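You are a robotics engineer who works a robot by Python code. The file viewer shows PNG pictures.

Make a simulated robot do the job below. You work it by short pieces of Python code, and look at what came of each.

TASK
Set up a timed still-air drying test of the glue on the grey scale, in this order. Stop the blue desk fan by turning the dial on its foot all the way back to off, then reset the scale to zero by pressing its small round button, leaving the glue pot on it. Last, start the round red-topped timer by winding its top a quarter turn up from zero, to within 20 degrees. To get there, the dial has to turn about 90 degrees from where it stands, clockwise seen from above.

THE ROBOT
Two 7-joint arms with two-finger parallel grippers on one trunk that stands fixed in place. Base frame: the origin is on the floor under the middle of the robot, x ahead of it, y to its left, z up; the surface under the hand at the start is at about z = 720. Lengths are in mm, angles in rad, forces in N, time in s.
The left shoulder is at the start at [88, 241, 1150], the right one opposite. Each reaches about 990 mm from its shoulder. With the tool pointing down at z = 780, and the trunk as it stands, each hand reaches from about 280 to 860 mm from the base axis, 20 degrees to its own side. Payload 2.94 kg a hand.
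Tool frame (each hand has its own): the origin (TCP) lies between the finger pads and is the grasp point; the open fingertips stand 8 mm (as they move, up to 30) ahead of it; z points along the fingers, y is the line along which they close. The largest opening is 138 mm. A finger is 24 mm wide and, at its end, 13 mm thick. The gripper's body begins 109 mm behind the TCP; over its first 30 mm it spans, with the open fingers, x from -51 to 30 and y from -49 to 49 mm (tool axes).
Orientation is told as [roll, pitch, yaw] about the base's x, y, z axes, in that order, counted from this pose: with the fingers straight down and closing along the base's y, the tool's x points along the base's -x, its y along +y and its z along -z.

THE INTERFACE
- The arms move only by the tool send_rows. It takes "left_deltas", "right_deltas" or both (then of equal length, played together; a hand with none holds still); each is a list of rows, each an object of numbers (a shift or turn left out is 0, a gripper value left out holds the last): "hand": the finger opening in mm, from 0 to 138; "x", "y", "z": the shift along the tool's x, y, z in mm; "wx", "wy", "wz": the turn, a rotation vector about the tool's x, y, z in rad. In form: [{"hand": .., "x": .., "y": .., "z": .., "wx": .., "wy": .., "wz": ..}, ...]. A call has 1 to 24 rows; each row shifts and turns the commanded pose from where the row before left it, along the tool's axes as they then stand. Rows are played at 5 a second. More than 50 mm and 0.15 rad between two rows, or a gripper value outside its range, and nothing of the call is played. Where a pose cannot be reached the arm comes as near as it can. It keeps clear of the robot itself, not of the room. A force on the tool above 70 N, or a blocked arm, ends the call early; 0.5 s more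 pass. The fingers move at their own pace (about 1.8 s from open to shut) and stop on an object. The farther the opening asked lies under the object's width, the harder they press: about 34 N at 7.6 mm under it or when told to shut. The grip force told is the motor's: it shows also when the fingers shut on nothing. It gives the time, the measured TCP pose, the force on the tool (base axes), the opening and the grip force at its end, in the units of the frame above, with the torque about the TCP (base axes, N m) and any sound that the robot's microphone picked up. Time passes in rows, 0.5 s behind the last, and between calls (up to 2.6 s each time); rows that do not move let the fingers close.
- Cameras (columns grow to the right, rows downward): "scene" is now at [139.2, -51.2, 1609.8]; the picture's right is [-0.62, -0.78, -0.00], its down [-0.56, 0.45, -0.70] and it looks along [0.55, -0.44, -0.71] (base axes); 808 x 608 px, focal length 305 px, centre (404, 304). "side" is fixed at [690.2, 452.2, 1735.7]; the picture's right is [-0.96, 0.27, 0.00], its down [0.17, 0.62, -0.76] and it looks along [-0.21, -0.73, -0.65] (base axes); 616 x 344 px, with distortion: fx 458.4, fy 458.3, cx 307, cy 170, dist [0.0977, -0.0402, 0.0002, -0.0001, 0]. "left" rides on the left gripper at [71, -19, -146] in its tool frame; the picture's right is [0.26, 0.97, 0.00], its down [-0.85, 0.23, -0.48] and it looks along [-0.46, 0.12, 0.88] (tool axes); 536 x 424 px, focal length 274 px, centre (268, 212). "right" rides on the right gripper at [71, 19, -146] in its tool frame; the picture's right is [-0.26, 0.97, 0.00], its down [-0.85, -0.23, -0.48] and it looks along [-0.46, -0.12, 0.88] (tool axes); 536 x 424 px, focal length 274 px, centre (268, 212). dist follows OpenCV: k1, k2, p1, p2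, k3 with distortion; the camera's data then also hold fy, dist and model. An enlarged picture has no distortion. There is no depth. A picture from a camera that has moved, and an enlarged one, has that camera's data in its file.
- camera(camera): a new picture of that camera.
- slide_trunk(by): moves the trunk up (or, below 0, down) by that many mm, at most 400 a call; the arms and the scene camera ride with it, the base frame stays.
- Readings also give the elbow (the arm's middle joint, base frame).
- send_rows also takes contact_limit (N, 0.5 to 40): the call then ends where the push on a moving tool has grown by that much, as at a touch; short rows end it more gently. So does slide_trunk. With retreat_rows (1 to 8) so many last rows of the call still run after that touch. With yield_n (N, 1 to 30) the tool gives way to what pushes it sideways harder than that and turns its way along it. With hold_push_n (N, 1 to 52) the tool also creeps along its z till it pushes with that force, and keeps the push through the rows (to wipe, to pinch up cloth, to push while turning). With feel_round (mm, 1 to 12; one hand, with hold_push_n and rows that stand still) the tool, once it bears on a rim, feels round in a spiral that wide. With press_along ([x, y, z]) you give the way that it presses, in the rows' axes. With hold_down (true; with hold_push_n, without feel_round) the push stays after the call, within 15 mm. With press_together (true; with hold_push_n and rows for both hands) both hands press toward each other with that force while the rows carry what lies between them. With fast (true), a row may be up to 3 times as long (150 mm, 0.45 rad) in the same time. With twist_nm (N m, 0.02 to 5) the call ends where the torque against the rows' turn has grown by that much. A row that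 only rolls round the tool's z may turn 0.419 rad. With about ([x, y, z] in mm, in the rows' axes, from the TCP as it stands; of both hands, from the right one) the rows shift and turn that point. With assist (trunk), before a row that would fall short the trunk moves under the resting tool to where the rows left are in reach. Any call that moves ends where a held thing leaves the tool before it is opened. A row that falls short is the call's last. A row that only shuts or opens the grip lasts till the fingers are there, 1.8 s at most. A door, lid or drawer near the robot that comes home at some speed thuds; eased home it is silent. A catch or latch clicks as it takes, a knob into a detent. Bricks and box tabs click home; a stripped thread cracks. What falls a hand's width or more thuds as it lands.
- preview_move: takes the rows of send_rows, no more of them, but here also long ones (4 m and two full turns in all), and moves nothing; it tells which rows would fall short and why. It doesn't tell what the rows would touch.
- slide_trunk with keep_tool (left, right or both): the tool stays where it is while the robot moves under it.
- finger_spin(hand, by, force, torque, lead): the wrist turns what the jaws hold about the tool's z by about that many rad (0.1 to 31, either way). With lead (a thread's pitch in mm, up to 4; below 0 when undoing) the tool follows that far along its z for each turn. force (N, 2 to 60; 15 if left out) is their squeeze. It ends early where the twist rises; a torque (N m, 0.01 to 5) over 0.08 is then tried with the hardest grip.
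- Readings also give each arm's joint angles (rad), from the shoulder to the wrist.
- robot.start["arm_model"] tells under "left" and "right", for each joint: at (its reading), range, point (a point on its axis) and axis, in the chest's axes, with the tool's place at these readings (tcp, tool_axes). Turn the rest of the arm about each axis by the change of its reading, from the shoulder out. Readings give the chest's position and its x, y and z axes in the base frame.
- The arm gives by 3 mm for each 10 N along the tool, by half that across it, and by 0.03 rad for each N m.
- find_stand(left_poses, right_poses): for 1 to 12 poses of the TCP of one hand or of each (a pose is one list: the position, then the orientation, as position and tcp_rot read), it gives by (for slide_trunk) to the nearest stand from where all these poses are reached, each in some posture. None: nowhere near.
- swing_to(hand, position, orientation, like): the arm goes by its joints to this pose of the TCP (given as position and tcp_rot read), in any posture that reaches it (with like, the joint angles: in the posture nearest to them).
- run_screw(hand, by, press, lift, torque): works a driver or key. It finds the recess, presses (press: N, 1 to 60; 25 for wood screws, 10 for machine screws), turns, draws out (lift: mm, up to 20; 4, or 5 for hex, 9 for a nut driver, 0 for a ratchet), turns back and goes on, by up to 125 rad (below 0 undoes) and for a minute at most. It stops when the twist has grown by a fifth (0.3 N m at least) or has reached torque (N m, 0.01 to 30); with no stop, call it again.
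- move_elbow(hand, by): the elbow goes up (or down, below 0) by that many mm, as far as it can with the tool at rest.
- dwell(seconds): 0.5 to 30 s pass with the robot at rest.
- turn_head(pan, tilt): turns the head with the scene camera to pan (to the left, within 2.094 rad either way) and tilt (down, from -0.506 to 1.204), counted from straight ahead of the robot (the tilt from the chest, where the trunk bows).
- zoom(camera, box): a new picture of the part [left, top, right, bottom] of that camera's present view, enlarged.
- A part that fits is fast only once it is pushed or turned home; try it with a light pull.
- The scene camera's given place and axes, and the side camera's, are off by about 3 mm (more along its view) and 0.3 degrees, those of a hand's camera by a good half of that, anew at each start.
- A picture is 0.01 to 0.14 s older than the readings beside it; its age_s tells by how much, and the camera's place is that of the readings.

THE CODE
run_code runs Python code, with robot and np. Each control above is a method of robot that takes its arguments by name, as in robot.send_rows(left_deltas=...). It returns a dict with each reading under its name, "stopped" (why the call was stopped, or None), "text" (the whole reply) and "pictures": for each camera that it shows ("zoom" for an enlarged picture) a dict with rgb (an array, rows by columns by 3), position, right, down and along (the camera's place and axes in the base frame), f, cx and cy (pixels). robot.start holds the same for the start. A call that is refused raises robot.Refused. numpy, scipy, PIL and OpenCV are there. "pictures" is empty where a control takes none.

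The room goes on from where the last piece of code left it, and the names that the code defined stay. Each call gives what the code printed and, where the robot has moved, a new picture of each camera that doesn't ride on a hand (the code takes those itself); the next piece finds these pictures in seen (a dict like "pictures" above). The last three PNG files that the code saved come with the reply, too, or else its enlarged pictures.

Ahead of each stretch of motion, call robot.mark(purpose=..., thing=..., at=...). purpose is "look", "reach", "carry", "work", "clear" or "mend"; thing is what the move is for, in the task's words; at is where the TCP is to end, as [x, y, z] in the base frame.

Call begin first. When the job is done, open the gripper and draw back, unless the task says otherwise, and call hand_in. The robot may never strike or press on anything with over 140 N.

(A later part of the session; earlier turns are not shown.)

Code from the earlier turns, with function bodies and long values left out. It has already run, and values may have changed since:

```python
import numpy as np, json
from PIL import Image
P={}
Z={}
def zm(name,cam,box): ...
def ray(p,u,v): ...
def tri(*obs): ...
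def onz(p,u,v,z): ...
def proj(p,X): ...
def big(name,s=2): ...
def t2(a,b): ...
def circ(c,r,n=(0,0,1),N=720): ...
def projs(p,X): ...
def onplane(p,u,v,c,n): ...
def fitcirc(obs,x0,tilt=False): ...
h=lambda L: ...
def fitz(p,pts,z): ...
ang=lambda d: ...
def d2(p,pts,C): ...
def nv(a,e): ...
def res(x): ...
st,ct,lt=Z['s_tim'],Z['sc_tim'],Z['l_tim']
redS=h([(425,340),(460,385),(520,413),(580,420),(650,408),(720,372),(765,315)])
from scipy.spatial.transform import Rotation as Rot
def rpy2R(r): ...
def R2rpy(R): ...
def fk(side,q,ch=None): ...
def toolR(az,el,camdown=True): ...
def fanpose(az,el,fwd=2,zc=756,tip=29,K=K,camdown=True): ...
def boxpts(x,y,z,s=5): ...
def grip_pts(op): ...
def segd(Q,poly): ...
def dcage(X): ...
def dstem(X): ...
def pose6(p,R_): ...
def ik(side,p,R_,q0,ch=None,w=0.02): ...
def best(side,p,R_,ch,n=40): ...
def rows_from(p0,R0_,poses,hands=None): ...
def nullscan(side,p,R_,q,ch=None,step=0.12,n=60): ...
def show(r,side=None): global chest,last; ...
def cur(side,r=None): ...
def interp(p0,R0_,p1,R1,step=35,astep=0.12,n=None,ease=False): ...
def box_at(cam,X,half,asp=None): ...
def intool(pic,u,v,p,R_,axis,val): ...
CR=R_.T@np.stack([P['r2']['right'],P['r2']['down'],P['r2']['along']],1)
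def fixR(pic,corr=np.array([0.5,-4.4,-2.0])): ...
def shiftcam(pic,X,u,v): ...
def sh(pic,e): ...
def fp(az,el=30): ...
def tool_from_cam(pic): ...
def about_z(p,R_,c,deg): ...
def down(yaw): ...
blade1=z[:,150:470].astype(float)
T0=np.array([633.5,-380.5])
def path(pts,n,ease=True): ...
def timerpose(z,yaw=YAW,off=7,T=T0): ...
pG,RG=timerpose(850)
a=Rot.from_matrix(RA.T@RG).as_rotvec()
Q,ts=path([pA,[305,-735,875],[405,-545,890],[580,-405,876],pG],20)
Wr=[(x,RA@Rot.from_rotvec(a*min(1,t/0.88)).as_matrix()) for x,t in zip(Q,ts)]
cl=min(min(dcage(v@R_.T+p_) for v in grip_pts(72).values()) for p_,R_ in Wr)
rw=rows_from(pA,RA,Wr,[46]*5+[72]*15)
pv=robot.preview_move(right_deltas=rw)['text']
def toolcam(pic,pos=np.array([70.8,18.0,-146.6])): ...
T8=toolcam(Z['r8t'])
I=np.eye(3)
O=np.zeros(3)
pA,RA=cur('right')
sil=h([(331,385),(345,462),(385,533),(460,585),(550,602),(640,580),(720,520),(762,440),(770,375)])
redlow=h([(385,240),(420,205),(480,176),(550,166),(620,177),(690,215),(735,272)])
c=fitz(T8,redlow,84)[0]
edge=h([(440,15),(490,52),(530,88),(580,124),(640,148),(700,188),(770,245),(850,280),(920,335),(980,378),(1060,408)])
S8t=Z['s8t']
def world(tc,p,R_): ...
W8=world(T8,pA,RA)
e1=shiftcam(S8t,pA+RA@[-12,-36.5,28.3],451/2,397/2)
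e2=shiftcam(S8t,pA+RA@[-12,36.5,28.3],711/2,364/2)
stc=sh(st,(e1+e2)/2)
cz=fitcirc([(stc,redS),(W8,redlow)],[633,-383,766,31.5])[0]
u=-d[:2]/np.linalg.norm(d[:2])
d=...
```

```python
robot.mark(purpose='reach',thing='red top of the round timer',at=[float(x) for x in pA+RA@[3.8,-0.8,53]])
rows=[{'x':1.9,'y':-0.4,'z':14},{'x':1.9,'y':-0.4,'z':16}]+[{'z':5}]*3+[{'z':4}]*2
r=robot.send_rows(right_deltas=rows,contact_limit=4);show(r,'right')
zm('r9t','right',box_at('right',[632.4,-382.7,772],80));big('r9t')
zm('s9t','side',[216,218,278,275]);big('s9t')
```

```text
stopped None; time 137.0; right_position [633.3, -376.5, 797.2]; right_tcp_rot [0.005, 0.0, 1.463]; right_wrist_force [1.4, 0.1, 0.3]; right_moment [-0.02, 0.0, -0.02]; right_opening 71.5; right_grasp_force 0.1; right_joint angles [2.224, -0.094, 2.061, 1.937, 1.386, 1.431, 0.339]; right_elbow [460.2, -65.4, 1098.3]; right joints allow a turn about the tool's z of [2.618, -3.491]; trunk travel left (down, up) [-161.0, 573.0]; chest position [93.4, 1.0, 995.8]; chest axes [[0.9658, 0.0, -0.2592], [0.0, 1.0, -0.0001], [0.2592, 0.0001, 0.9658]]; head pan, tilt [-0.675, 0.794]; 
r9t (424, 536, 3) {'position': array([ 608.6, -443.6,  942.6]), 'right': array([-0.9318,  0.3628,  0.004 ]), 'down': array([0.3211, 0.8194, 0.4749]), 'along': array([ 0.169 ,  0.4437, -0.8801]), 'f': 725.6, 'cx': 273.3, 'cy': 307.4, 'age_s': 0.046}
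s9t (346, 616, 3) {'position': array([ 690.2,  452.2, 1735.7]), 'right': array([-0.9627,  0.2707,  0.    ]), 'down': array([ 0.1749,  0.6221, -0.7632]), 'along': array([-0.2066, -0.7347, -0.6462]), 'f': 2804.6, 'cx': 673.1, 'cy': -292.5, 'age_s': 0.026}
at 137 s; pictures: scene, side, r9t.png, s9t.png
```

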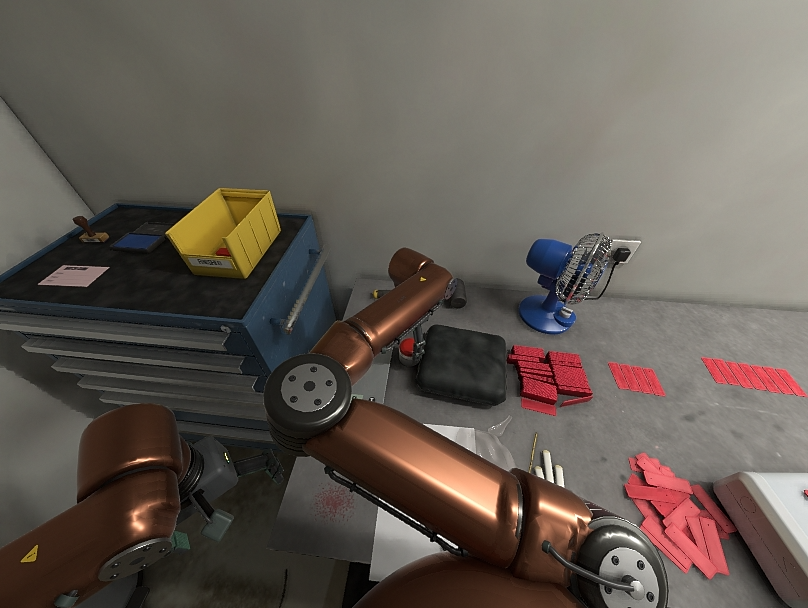

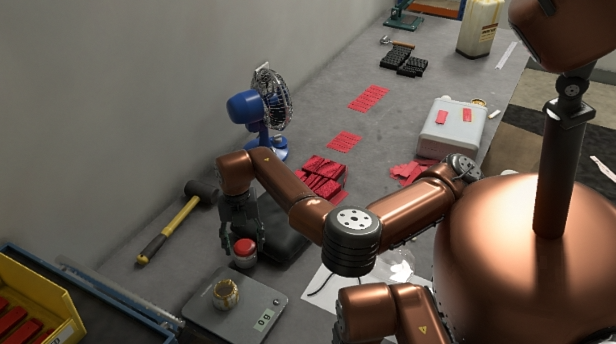

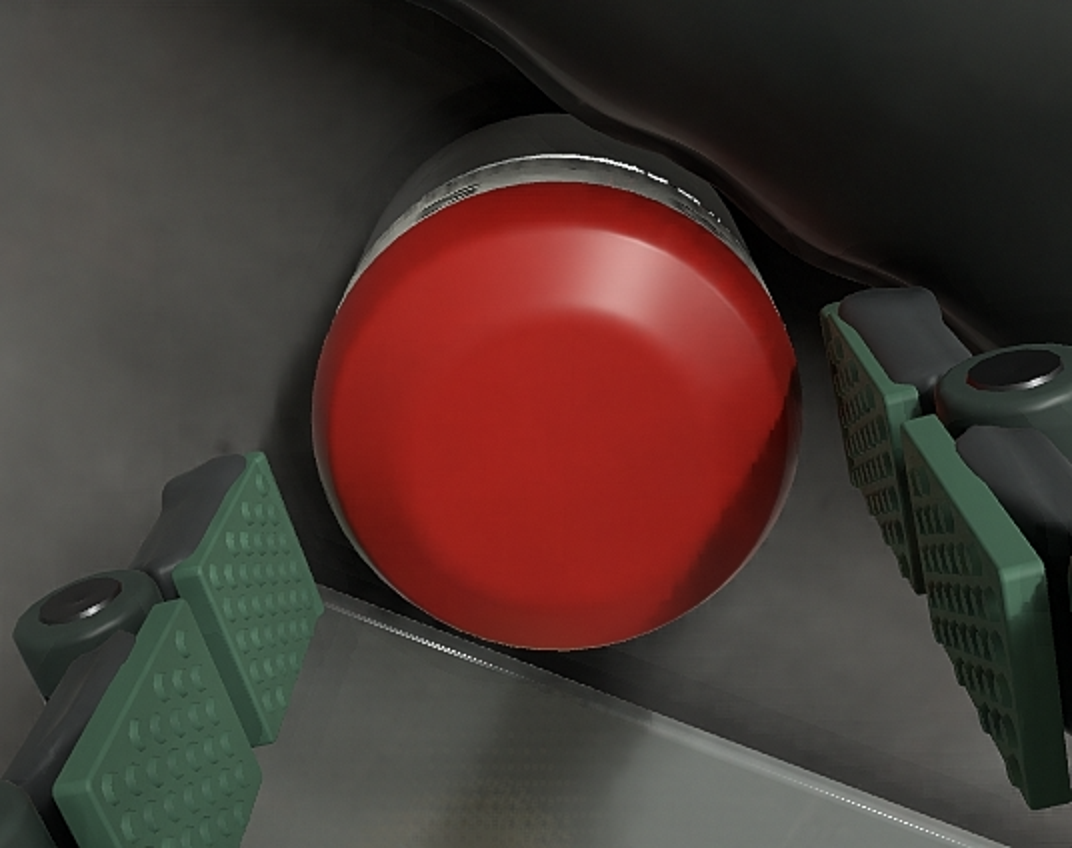

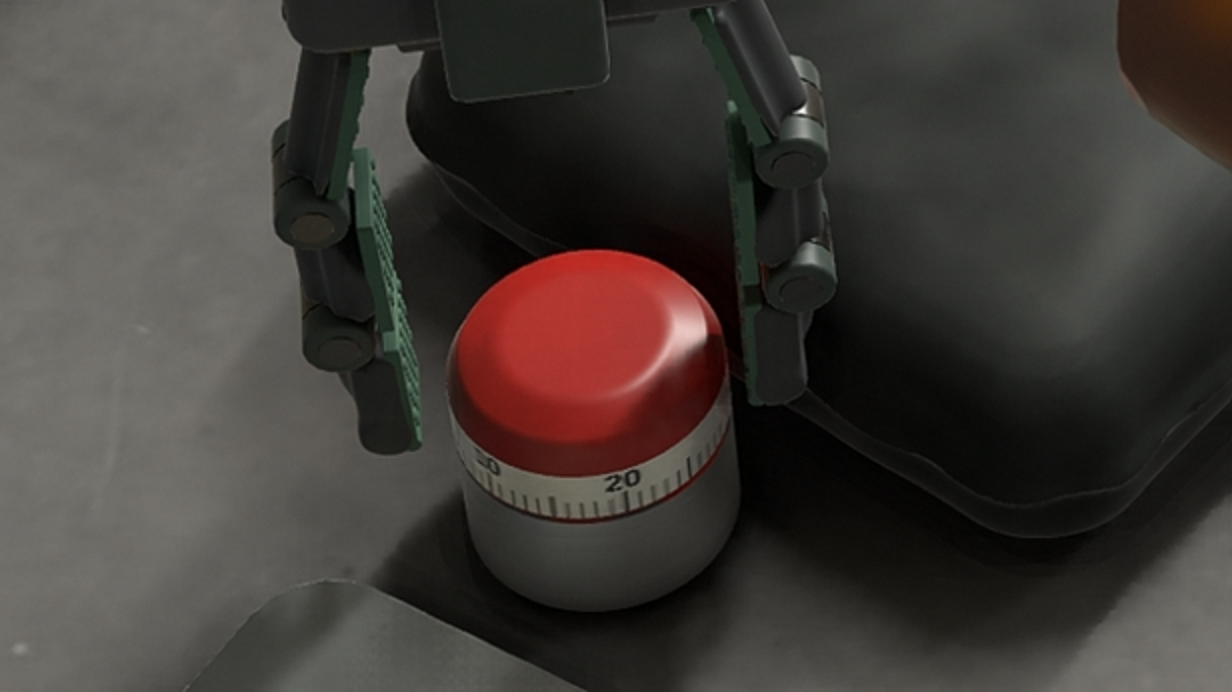

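```python
robot.mark(purpose='work',thing='red top of the round timer',at=[626.0,-382.7,795.])
r=robot.send_rows(right_deltas=[{'hand':54}]);show(r,'right')
zm('r10t','right',box_at('right',[632.4,-382.7,772],80));big('r10t')
zm('s10t','side',[222,230,270,275]);big('s10t')
```

```text
stopped None; time 138.2; right_position [633.6, -376.8, 797.6]; right_tcp_rot [0.008, 0.001, 1.464]; right_wrist_force [0.8, 1.2, 0.8]; right_mean force [-0.23, 0.31, 0.12]; right_moment [0.05, 0.02, 0.02]; right_opening 61.6; right_grasp_force 32.9; right_joint angles [2.222, -0.093, 2.059, 1.934, 1.381, 1.433, 0.34]; right_elbow [464.0, -68.3, 1091.6]; right joints allow a turn about the tool's z of [2.618, -3.491]; trunk travel left (down, up) [-161.0, 573.0]; chest position [93.4, 1.1, 995.8]; chest axes [[0.9658, 0.0001, -0.2592], [-0.0001, 1.0, -0.0002], [0.2592, 0.0002, 0.9658]]; head pan, tilt [-0.675, 0.794]; 
r10t (424, 536, 3) {'position': array([ 608.3, -444.9,  943.8]), 'right': array([-0.9321,  0.3622,  0.0081]), 'down': array([0.3222, 0.8187, 0.4752]), 'along': array([ 0.1655,  0.4456, -0.8798]), 'f': 722.9, 'cx': 274.6, 'cy': 304.4, 'age_s': 0.046}
s10t (346, 616, 3) {'position': array([ 690.2,  452.2, 1735.7]), 'right': array([-0.9627,  0.2707,  0.    ]), 'down': array([ 0.1749,  0.6221, -0.7632]), 'along': array([-0.2066, -0.7347, -0.6462]), 'f': 3549.8, 'cx': 777.9, 'cy': -462.3, 'age_s': 0.027}
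at 138 s; pictures: scene, side, r10t.png, s10t.png
```

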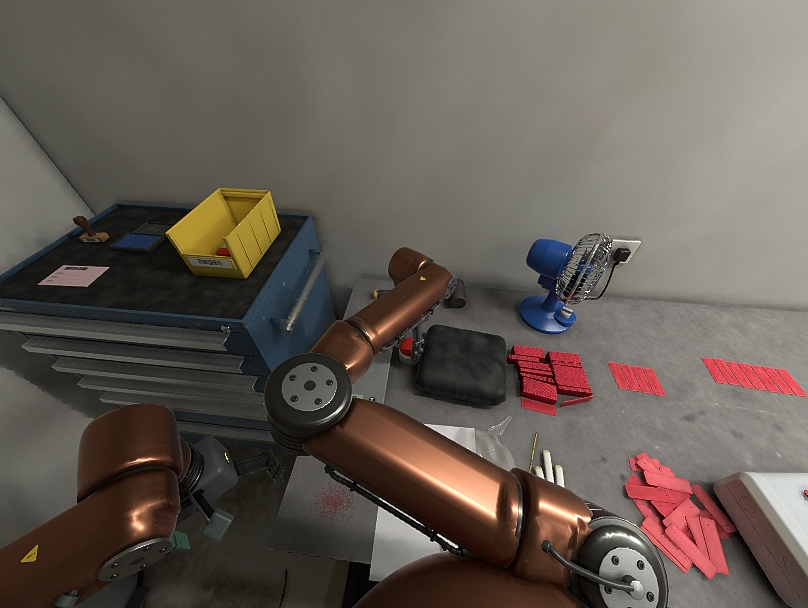

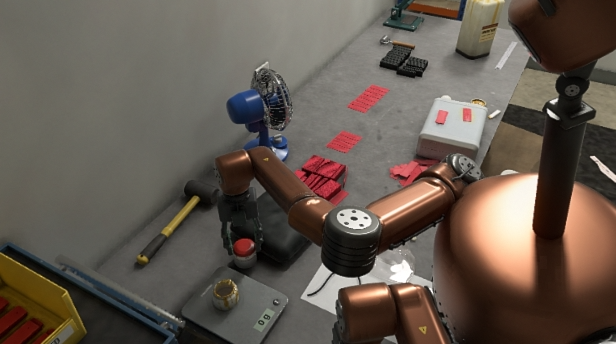

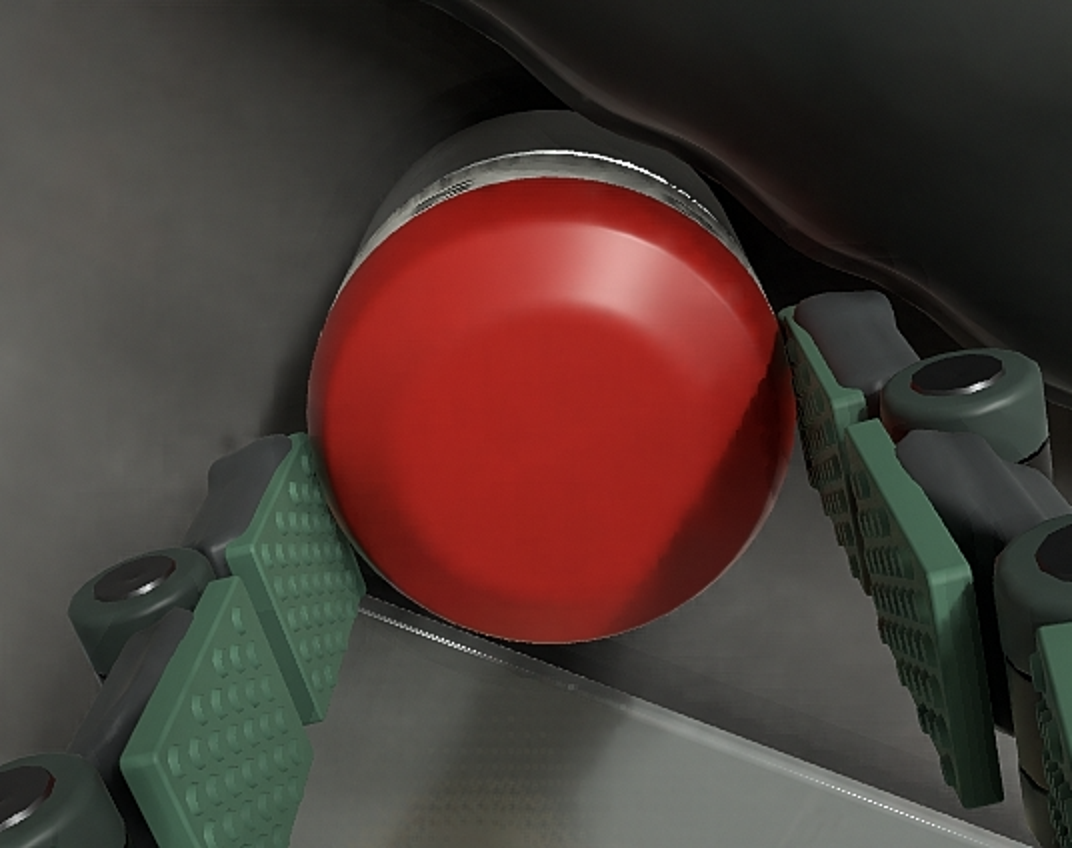

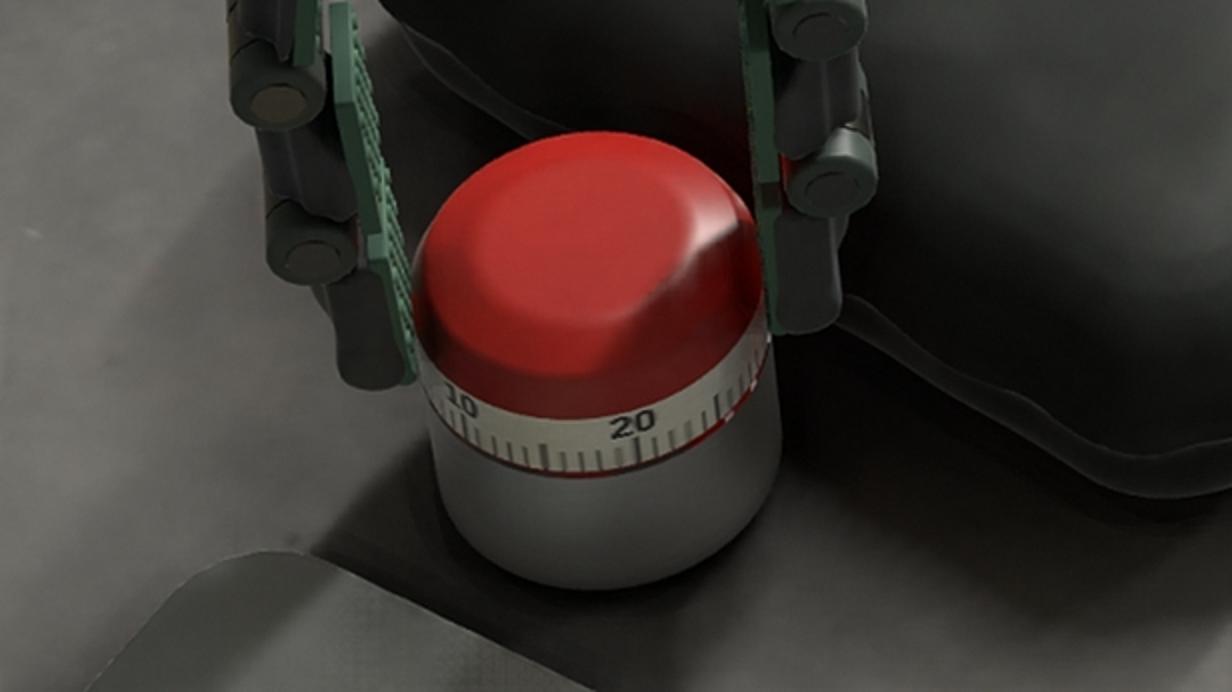

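```python
T10=toolcam(Z['r10t'])
red10=h([(370,258),(420,211),(480,186),(550,177),(620,187),(690,220),(745,275)])
sil10=h([(307,410),(335,513),(390,585),(470,631),(550,644),(630,631),(710,585),(770,510)])
for zt in (29,30,31,32):print(zt,fitz(T10,red10,zt),fitz(T10,sil10,zt-6))
print('tips',[intool(T10,u/2,v/2,O,I,0,12) for u,v in [(304,433),(779,314)]])
c=fitz(T10,red10,30.5)[0];cx=float(c[0]);print(cx)
if 4.5<cx<8.5:
    steps=[0,0,3,5]+[6]*12+[5,3,2,1,0]
    print(sum(steps))
    rows=[{'wz':float(np.radians(d))} for d in steps]
    r=robot.send_rows(right_deltas=rows,about=[cx,0,25],hold_push_n=15);show(r,'right')
    zm('r11t','right',box_at('right',[633.5,-382.7,772],80));big('r11t')
    zm('s11t','side',[222,230,270,275]);big('s11t')
```

```text
29 (array([ 6.7,  0.1, 30. ]), np.float64(0.12)) (array([ 6.3,  0. , 30.1]), np.float64(0.18))
30 (array([ 6.3, -0. , 30.2]), np.float64(0.12)) (array([ 5.9, -0.1, 30.3]), np.float64(0.18))
31 (array([ 5.9, -0.1, 30.4]), np.float64(0.12)) (array([ 5.5, -0.2, 30.5]), np.float64(0.18))
32 (array([ 5.6, -0.2, 30.5]), np.float64(0.12)) (array([ 5.2, -0.3, 30.6]), np.float64(0.18))
tips [array([ 12. , -31.8,  30.6]), array([12., 31., 29.])]
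6.1
91
stopped None; time 142.6; right_position [638.4, -382.5, 796.9]; right_tcp_rot [0.005, 0.001, -0.119]; right_wrist_force [-3.8, 2.1, 16.0]; right_moment [0.34, 0.07, 0.03]; right_opening 61.6; right_grasp_force 32.6; right_joint angles [2.129, -0.112, 1.955, 1.913, 1.445, 1.531, 1.908]; right_elbow [469.7, -68.8, 1061.1]; right joints allow a turn about the tool's z of [1.047, -5.061]; trunk travel left (down, up) [-161.0, 573.0]; chest position [93.1, 1.0, 994.1]; chest axes [[0.9662, -0.0002, -0.2579], [-0.0001, 1.0, -0.0009], [0.2579, 0.0009, 0.9662]]; head pan, tilt [-0.675, 0.794]; 
r11t (424, 536, 3) {'position': array([ 571.9, -356.1,  943.7]), 'right': array([0.373 , 0.9278, 0.0044]), 'down': array([ 0.8162, -0.3304,  0.474 ]), 'along': array([ 0.4413, -0.1732, -0.8805]), 'f': 725.6, 'cx': 278.6, 'cy': 302.1, 'age_s': 0.031}
s11t (346, 616, 3) {'position': array([ 690.2,  452.2, 1735.7]), 'right': array([-0.9627,  0.2707,  0.    ]), 'down': array([ 0.1749,  0.6221, -0.7632]), 'along': array([-0.2066, -0.7347, -0.6462]), 'f': 3549.8, 'cx': 777.9, 'cy': -462.3, 'age_s': 0.045}
at 143 s; pictures: scene, side, r11t.png, s11t.png
```

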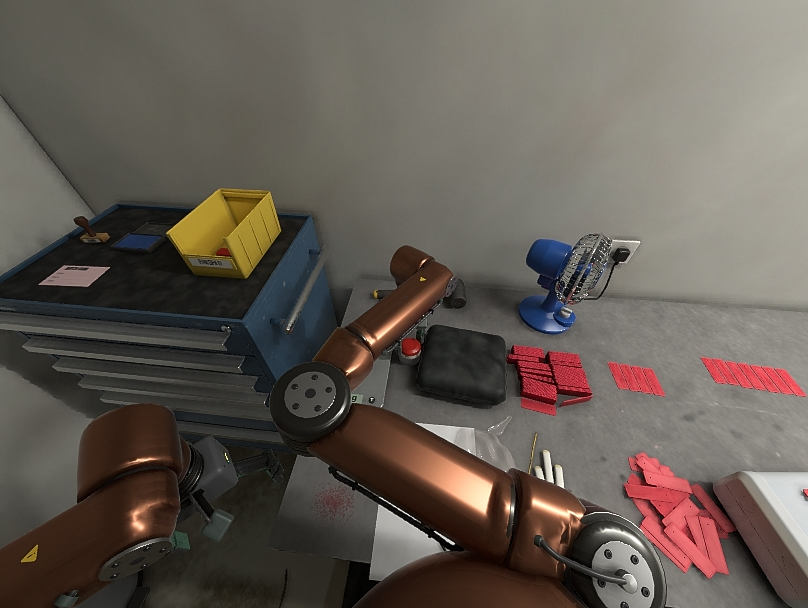

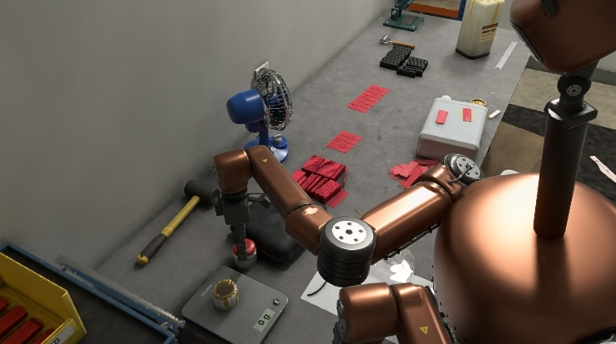

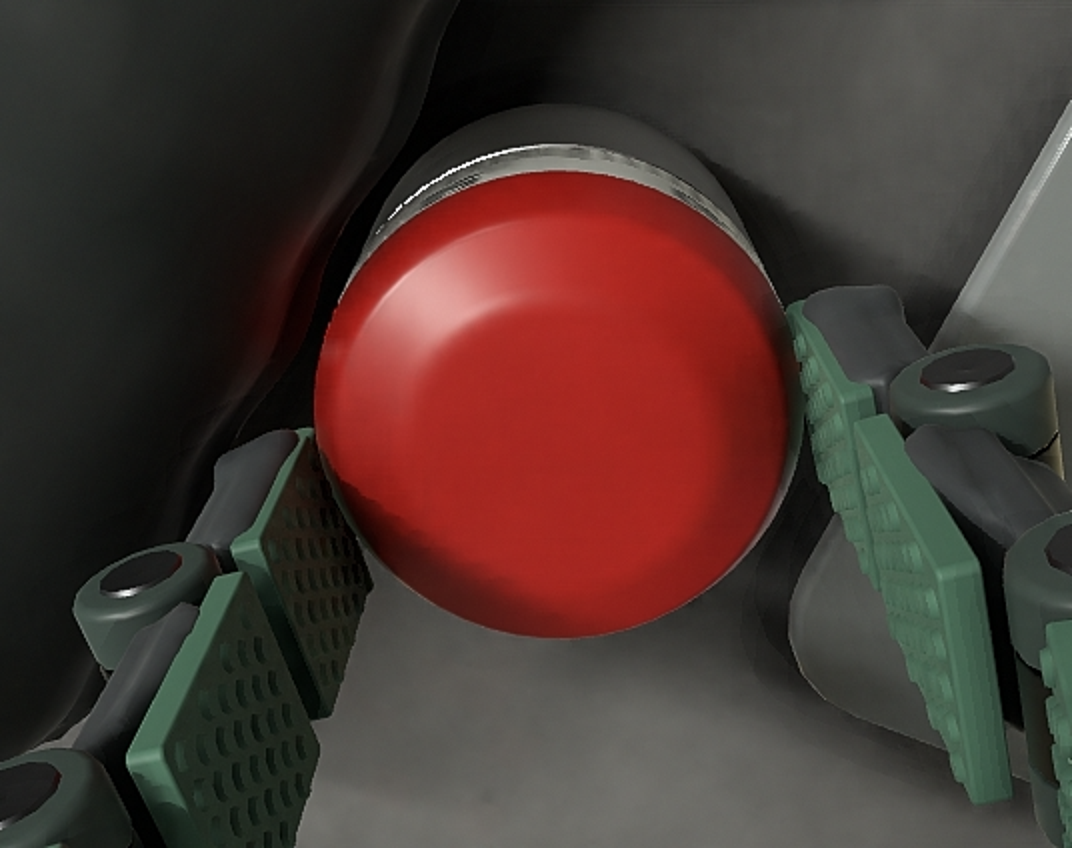

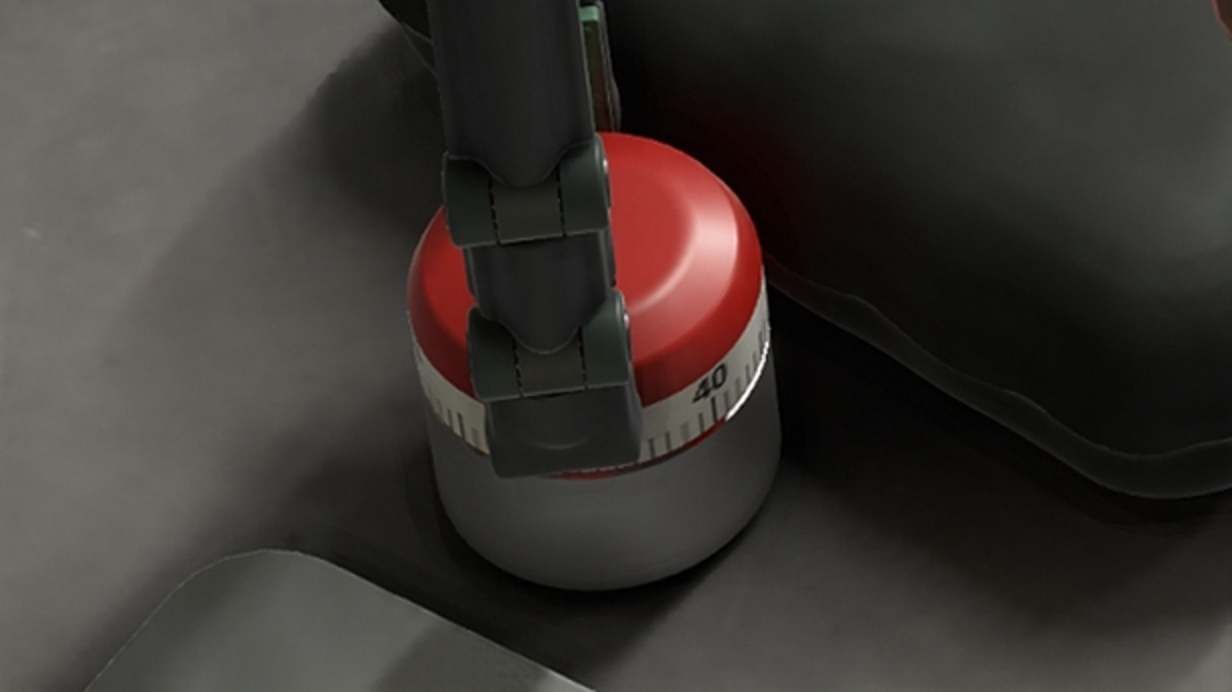

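```python
pA,RA=cur('right');g=np.array([700,-480,895.]);RG=down(80)
up=[(pA+[0,0,d],RA) for d in (0,0,12,32)]
Q,ts=path([pA+[0,0,32],pA+[12,-18,68],g],11,ease=False)
aa=Rot.from_matrix(RA.T@RG).as_rotvec()
W=up+[(x,RA@Rot.from_rotvec(aa*t).as_matrix()) for x,t in zip(Q,ts)]
rw=rows_from(pA,RA,W[2:],[70,70,70]+[138]*10)
pv=robot.preview_move(right_deltas=rw)['text'];print(pv)
if 'every row' in pv:
    robot.mark(purpose='clear',thing='red top of the round timer',at=g.tolist())
    r=robot.send_rows(right_deltas=[{'hand':70}]);print(r['right_opening'],r['right_wrist_force'],r.get('heard'))
    r=robot.send_rows(right_deltas=rw);show(r,'right')
    zm('r12t','right',box_at('right',[633.5,-382.7,755],42));big('r12t')
    zm('s12t','side',[222,230,270,275]);big('s12t')
    P['r12']=robot.camera(camera='right')['pictures']['right'];Image.fromarray(P['r12']['rgb']).resize((1072,848),Image.BICUBIC).save('r12.png')
```

```text
every row is in reach
69.7 [-0.3, 0.5, 0.3] None
stopped None; time 147.1; right_position [699.9, -480.7, 888.3]; right_tcp_rot [0.003, 0.002, 1.4]; right_wrist_force [0.6, -0.8, -0.4]; right_moment [-0.02, 0.0, 0.02]; right_opening 137.7; right_grasp_force 0.0; right_joint angles [2.203, 0.26, 1.937, 1.449, 1.232, 1.567, 0.527]; right_elbow [490.1, -189.7, 1134.3]; right joints allow a turn about the tool's z of [2.443, -3.84]; trunk travel left (down, up) [-163.0, 572.0]; chest position [93.7, -0.1, 994.5]; chest axes [[0.9658, 0.0, -0.2593], [0.0, 1.0, 0.0], [0.2593, 0.0, 0.9658]]; head pan, tilt [-0.675, 0.794]; 
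r12t (424, 536, 3) {'position': array([ 670.7, -547. , 1033.5]), 'right': array([-0.9061,  0.423 ,  0.0037]), 'down': array([0.375 , 0.7992, 0.4698]), 'along': array([ 0.1958,  0.4272, -0.8827]), 'f': 1382.0, 'cx': -186.3, 'cy': 272.6, 'age_s': 0.04}
s12t (346, 616, 3) {'position': array([ 690.2,  452.2, 1735.7]), 'right': array([-0.9627,  0.2707,  0.    ]), 'down': array([ 0.1749,  0.6221, -0.7632]), 'along': array([-0.2066, -0.7347, -0.6462]), 'f': 3549.8, 'cx': 777.9, 'cy': -462.3, 'age_s': 0.054}
at 147 s; pictures: scene, side, r12t.png, s12t.png, r12.png
```

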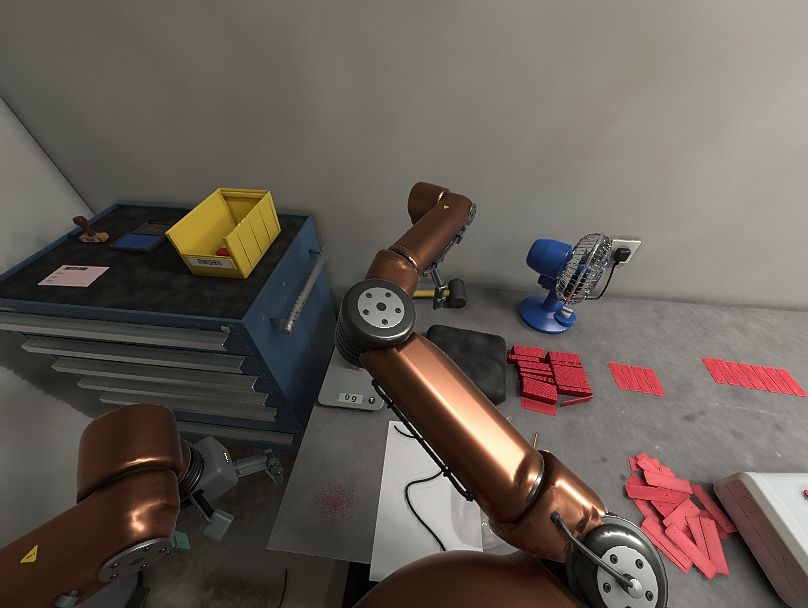

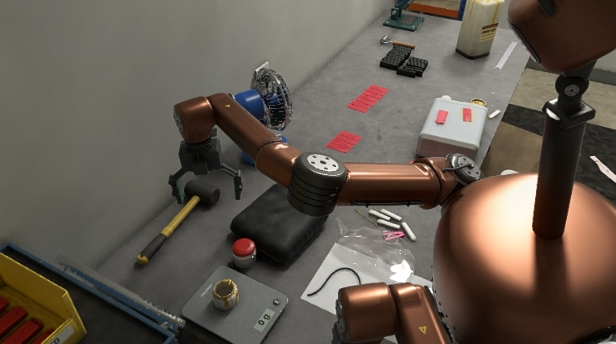

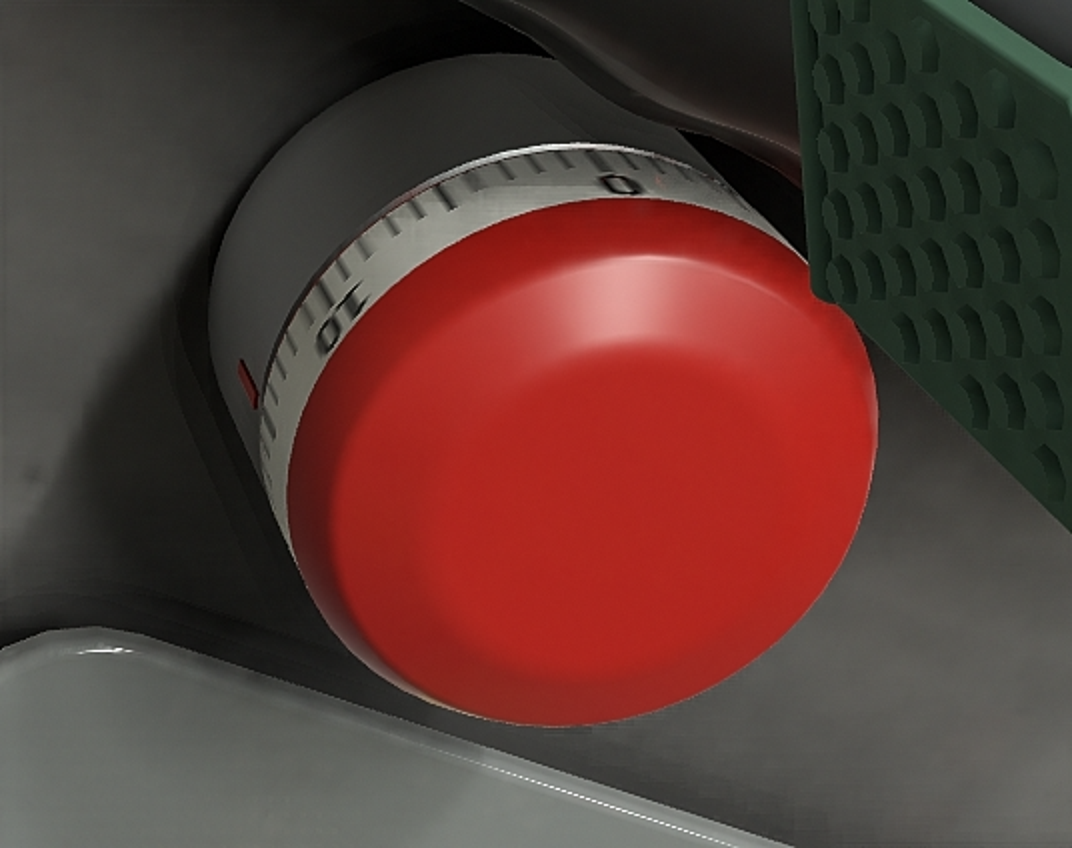

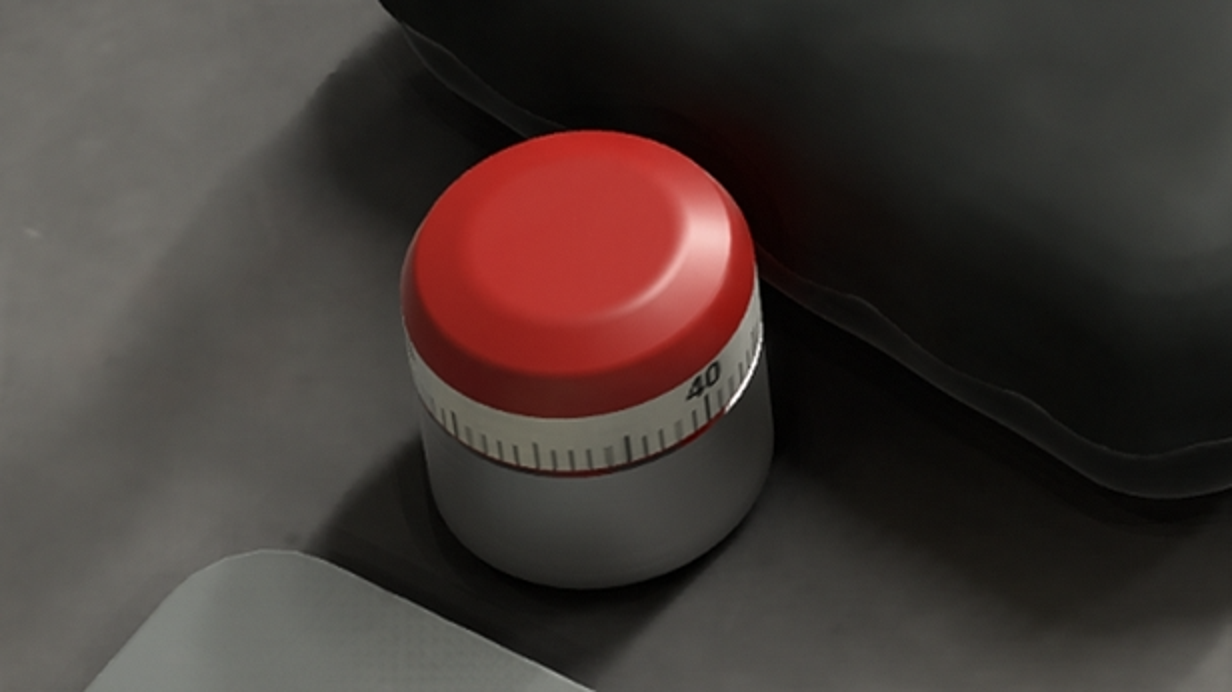

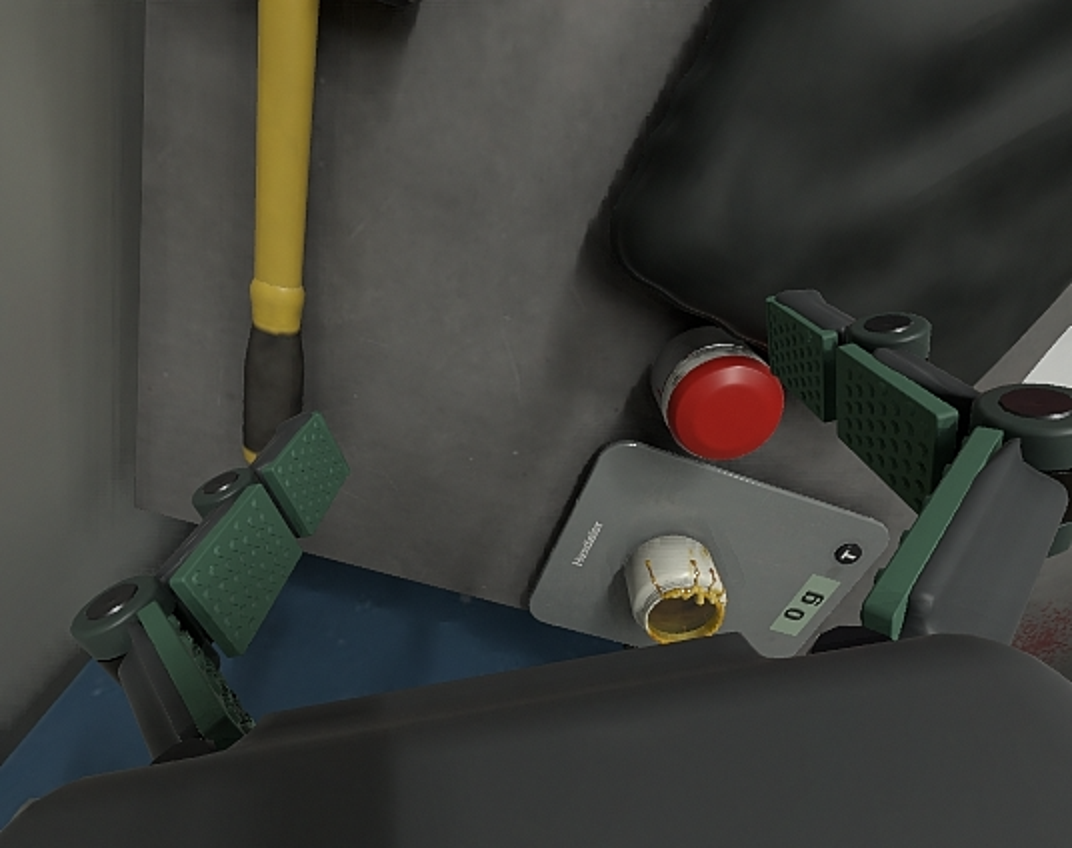

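```python
F=Z['r12t']
seam=h([(262,400),(285,330),(330,265),(400,200),(470,163),(540,146),(600,145),(680,162)])
c=fitz(F,seam,753)[0];print(c)
A={n:ang(onz(F,u/2,v/2,753)[:2]-c[:2]) for n,(u,v) in dict(zero=(592,149),ten=(303,304),index=(258,405)).items()};print(A,'wound',A['index']-A['zero'])
z=robot.zoom(camera='side',box=[245,62,300,135])['pictures']['zoom']['rgb'];b2=z[:,150:470].astype(float)
Image.fromarray(np.hstack([blade1,b2]).astype('uint8')).save('blades.png')
zm('sc_end','scene',[505,225,645,340])
```

```text
[ 633.  -383.8   30.9]
{'zero': -117.0, 'ten': -49.3, 'index': -25.6} wound 91.4
sc_end (608, 808, 3) {'position': array([ 247.8,  -50.5, 1463.6]), 'right': array([-6.250e-01, -7.806e-01,  3.000e-04]), 'down': array([-0.5567,  0.4455, -0.7012]), 'along': array([ 0.5472, -0.4385, -0.713 ]), 'f': 1612.5, 'cx': -500.1, 'cy': 417.7, 'age_s': 0.032}
at 147 s; pictures: blades.png, sc_end.png
```

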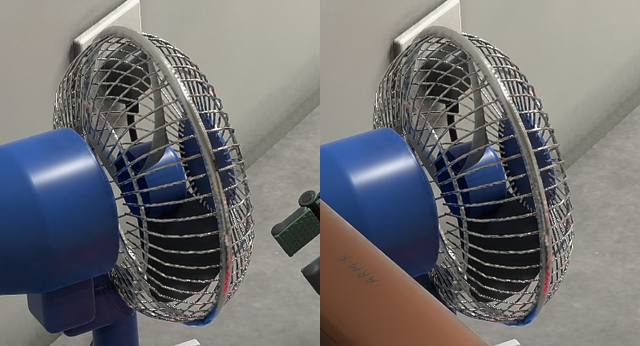

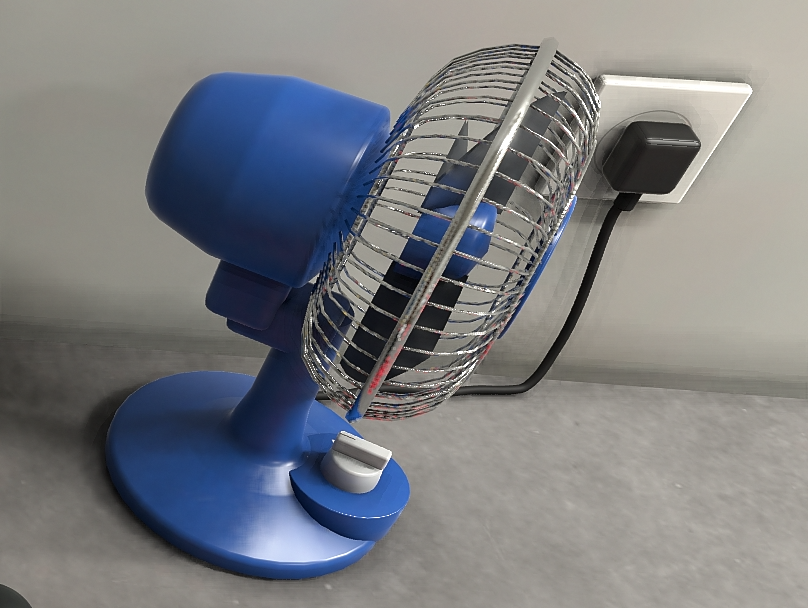

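Request:
hand_in()

```text
Handed in.
```

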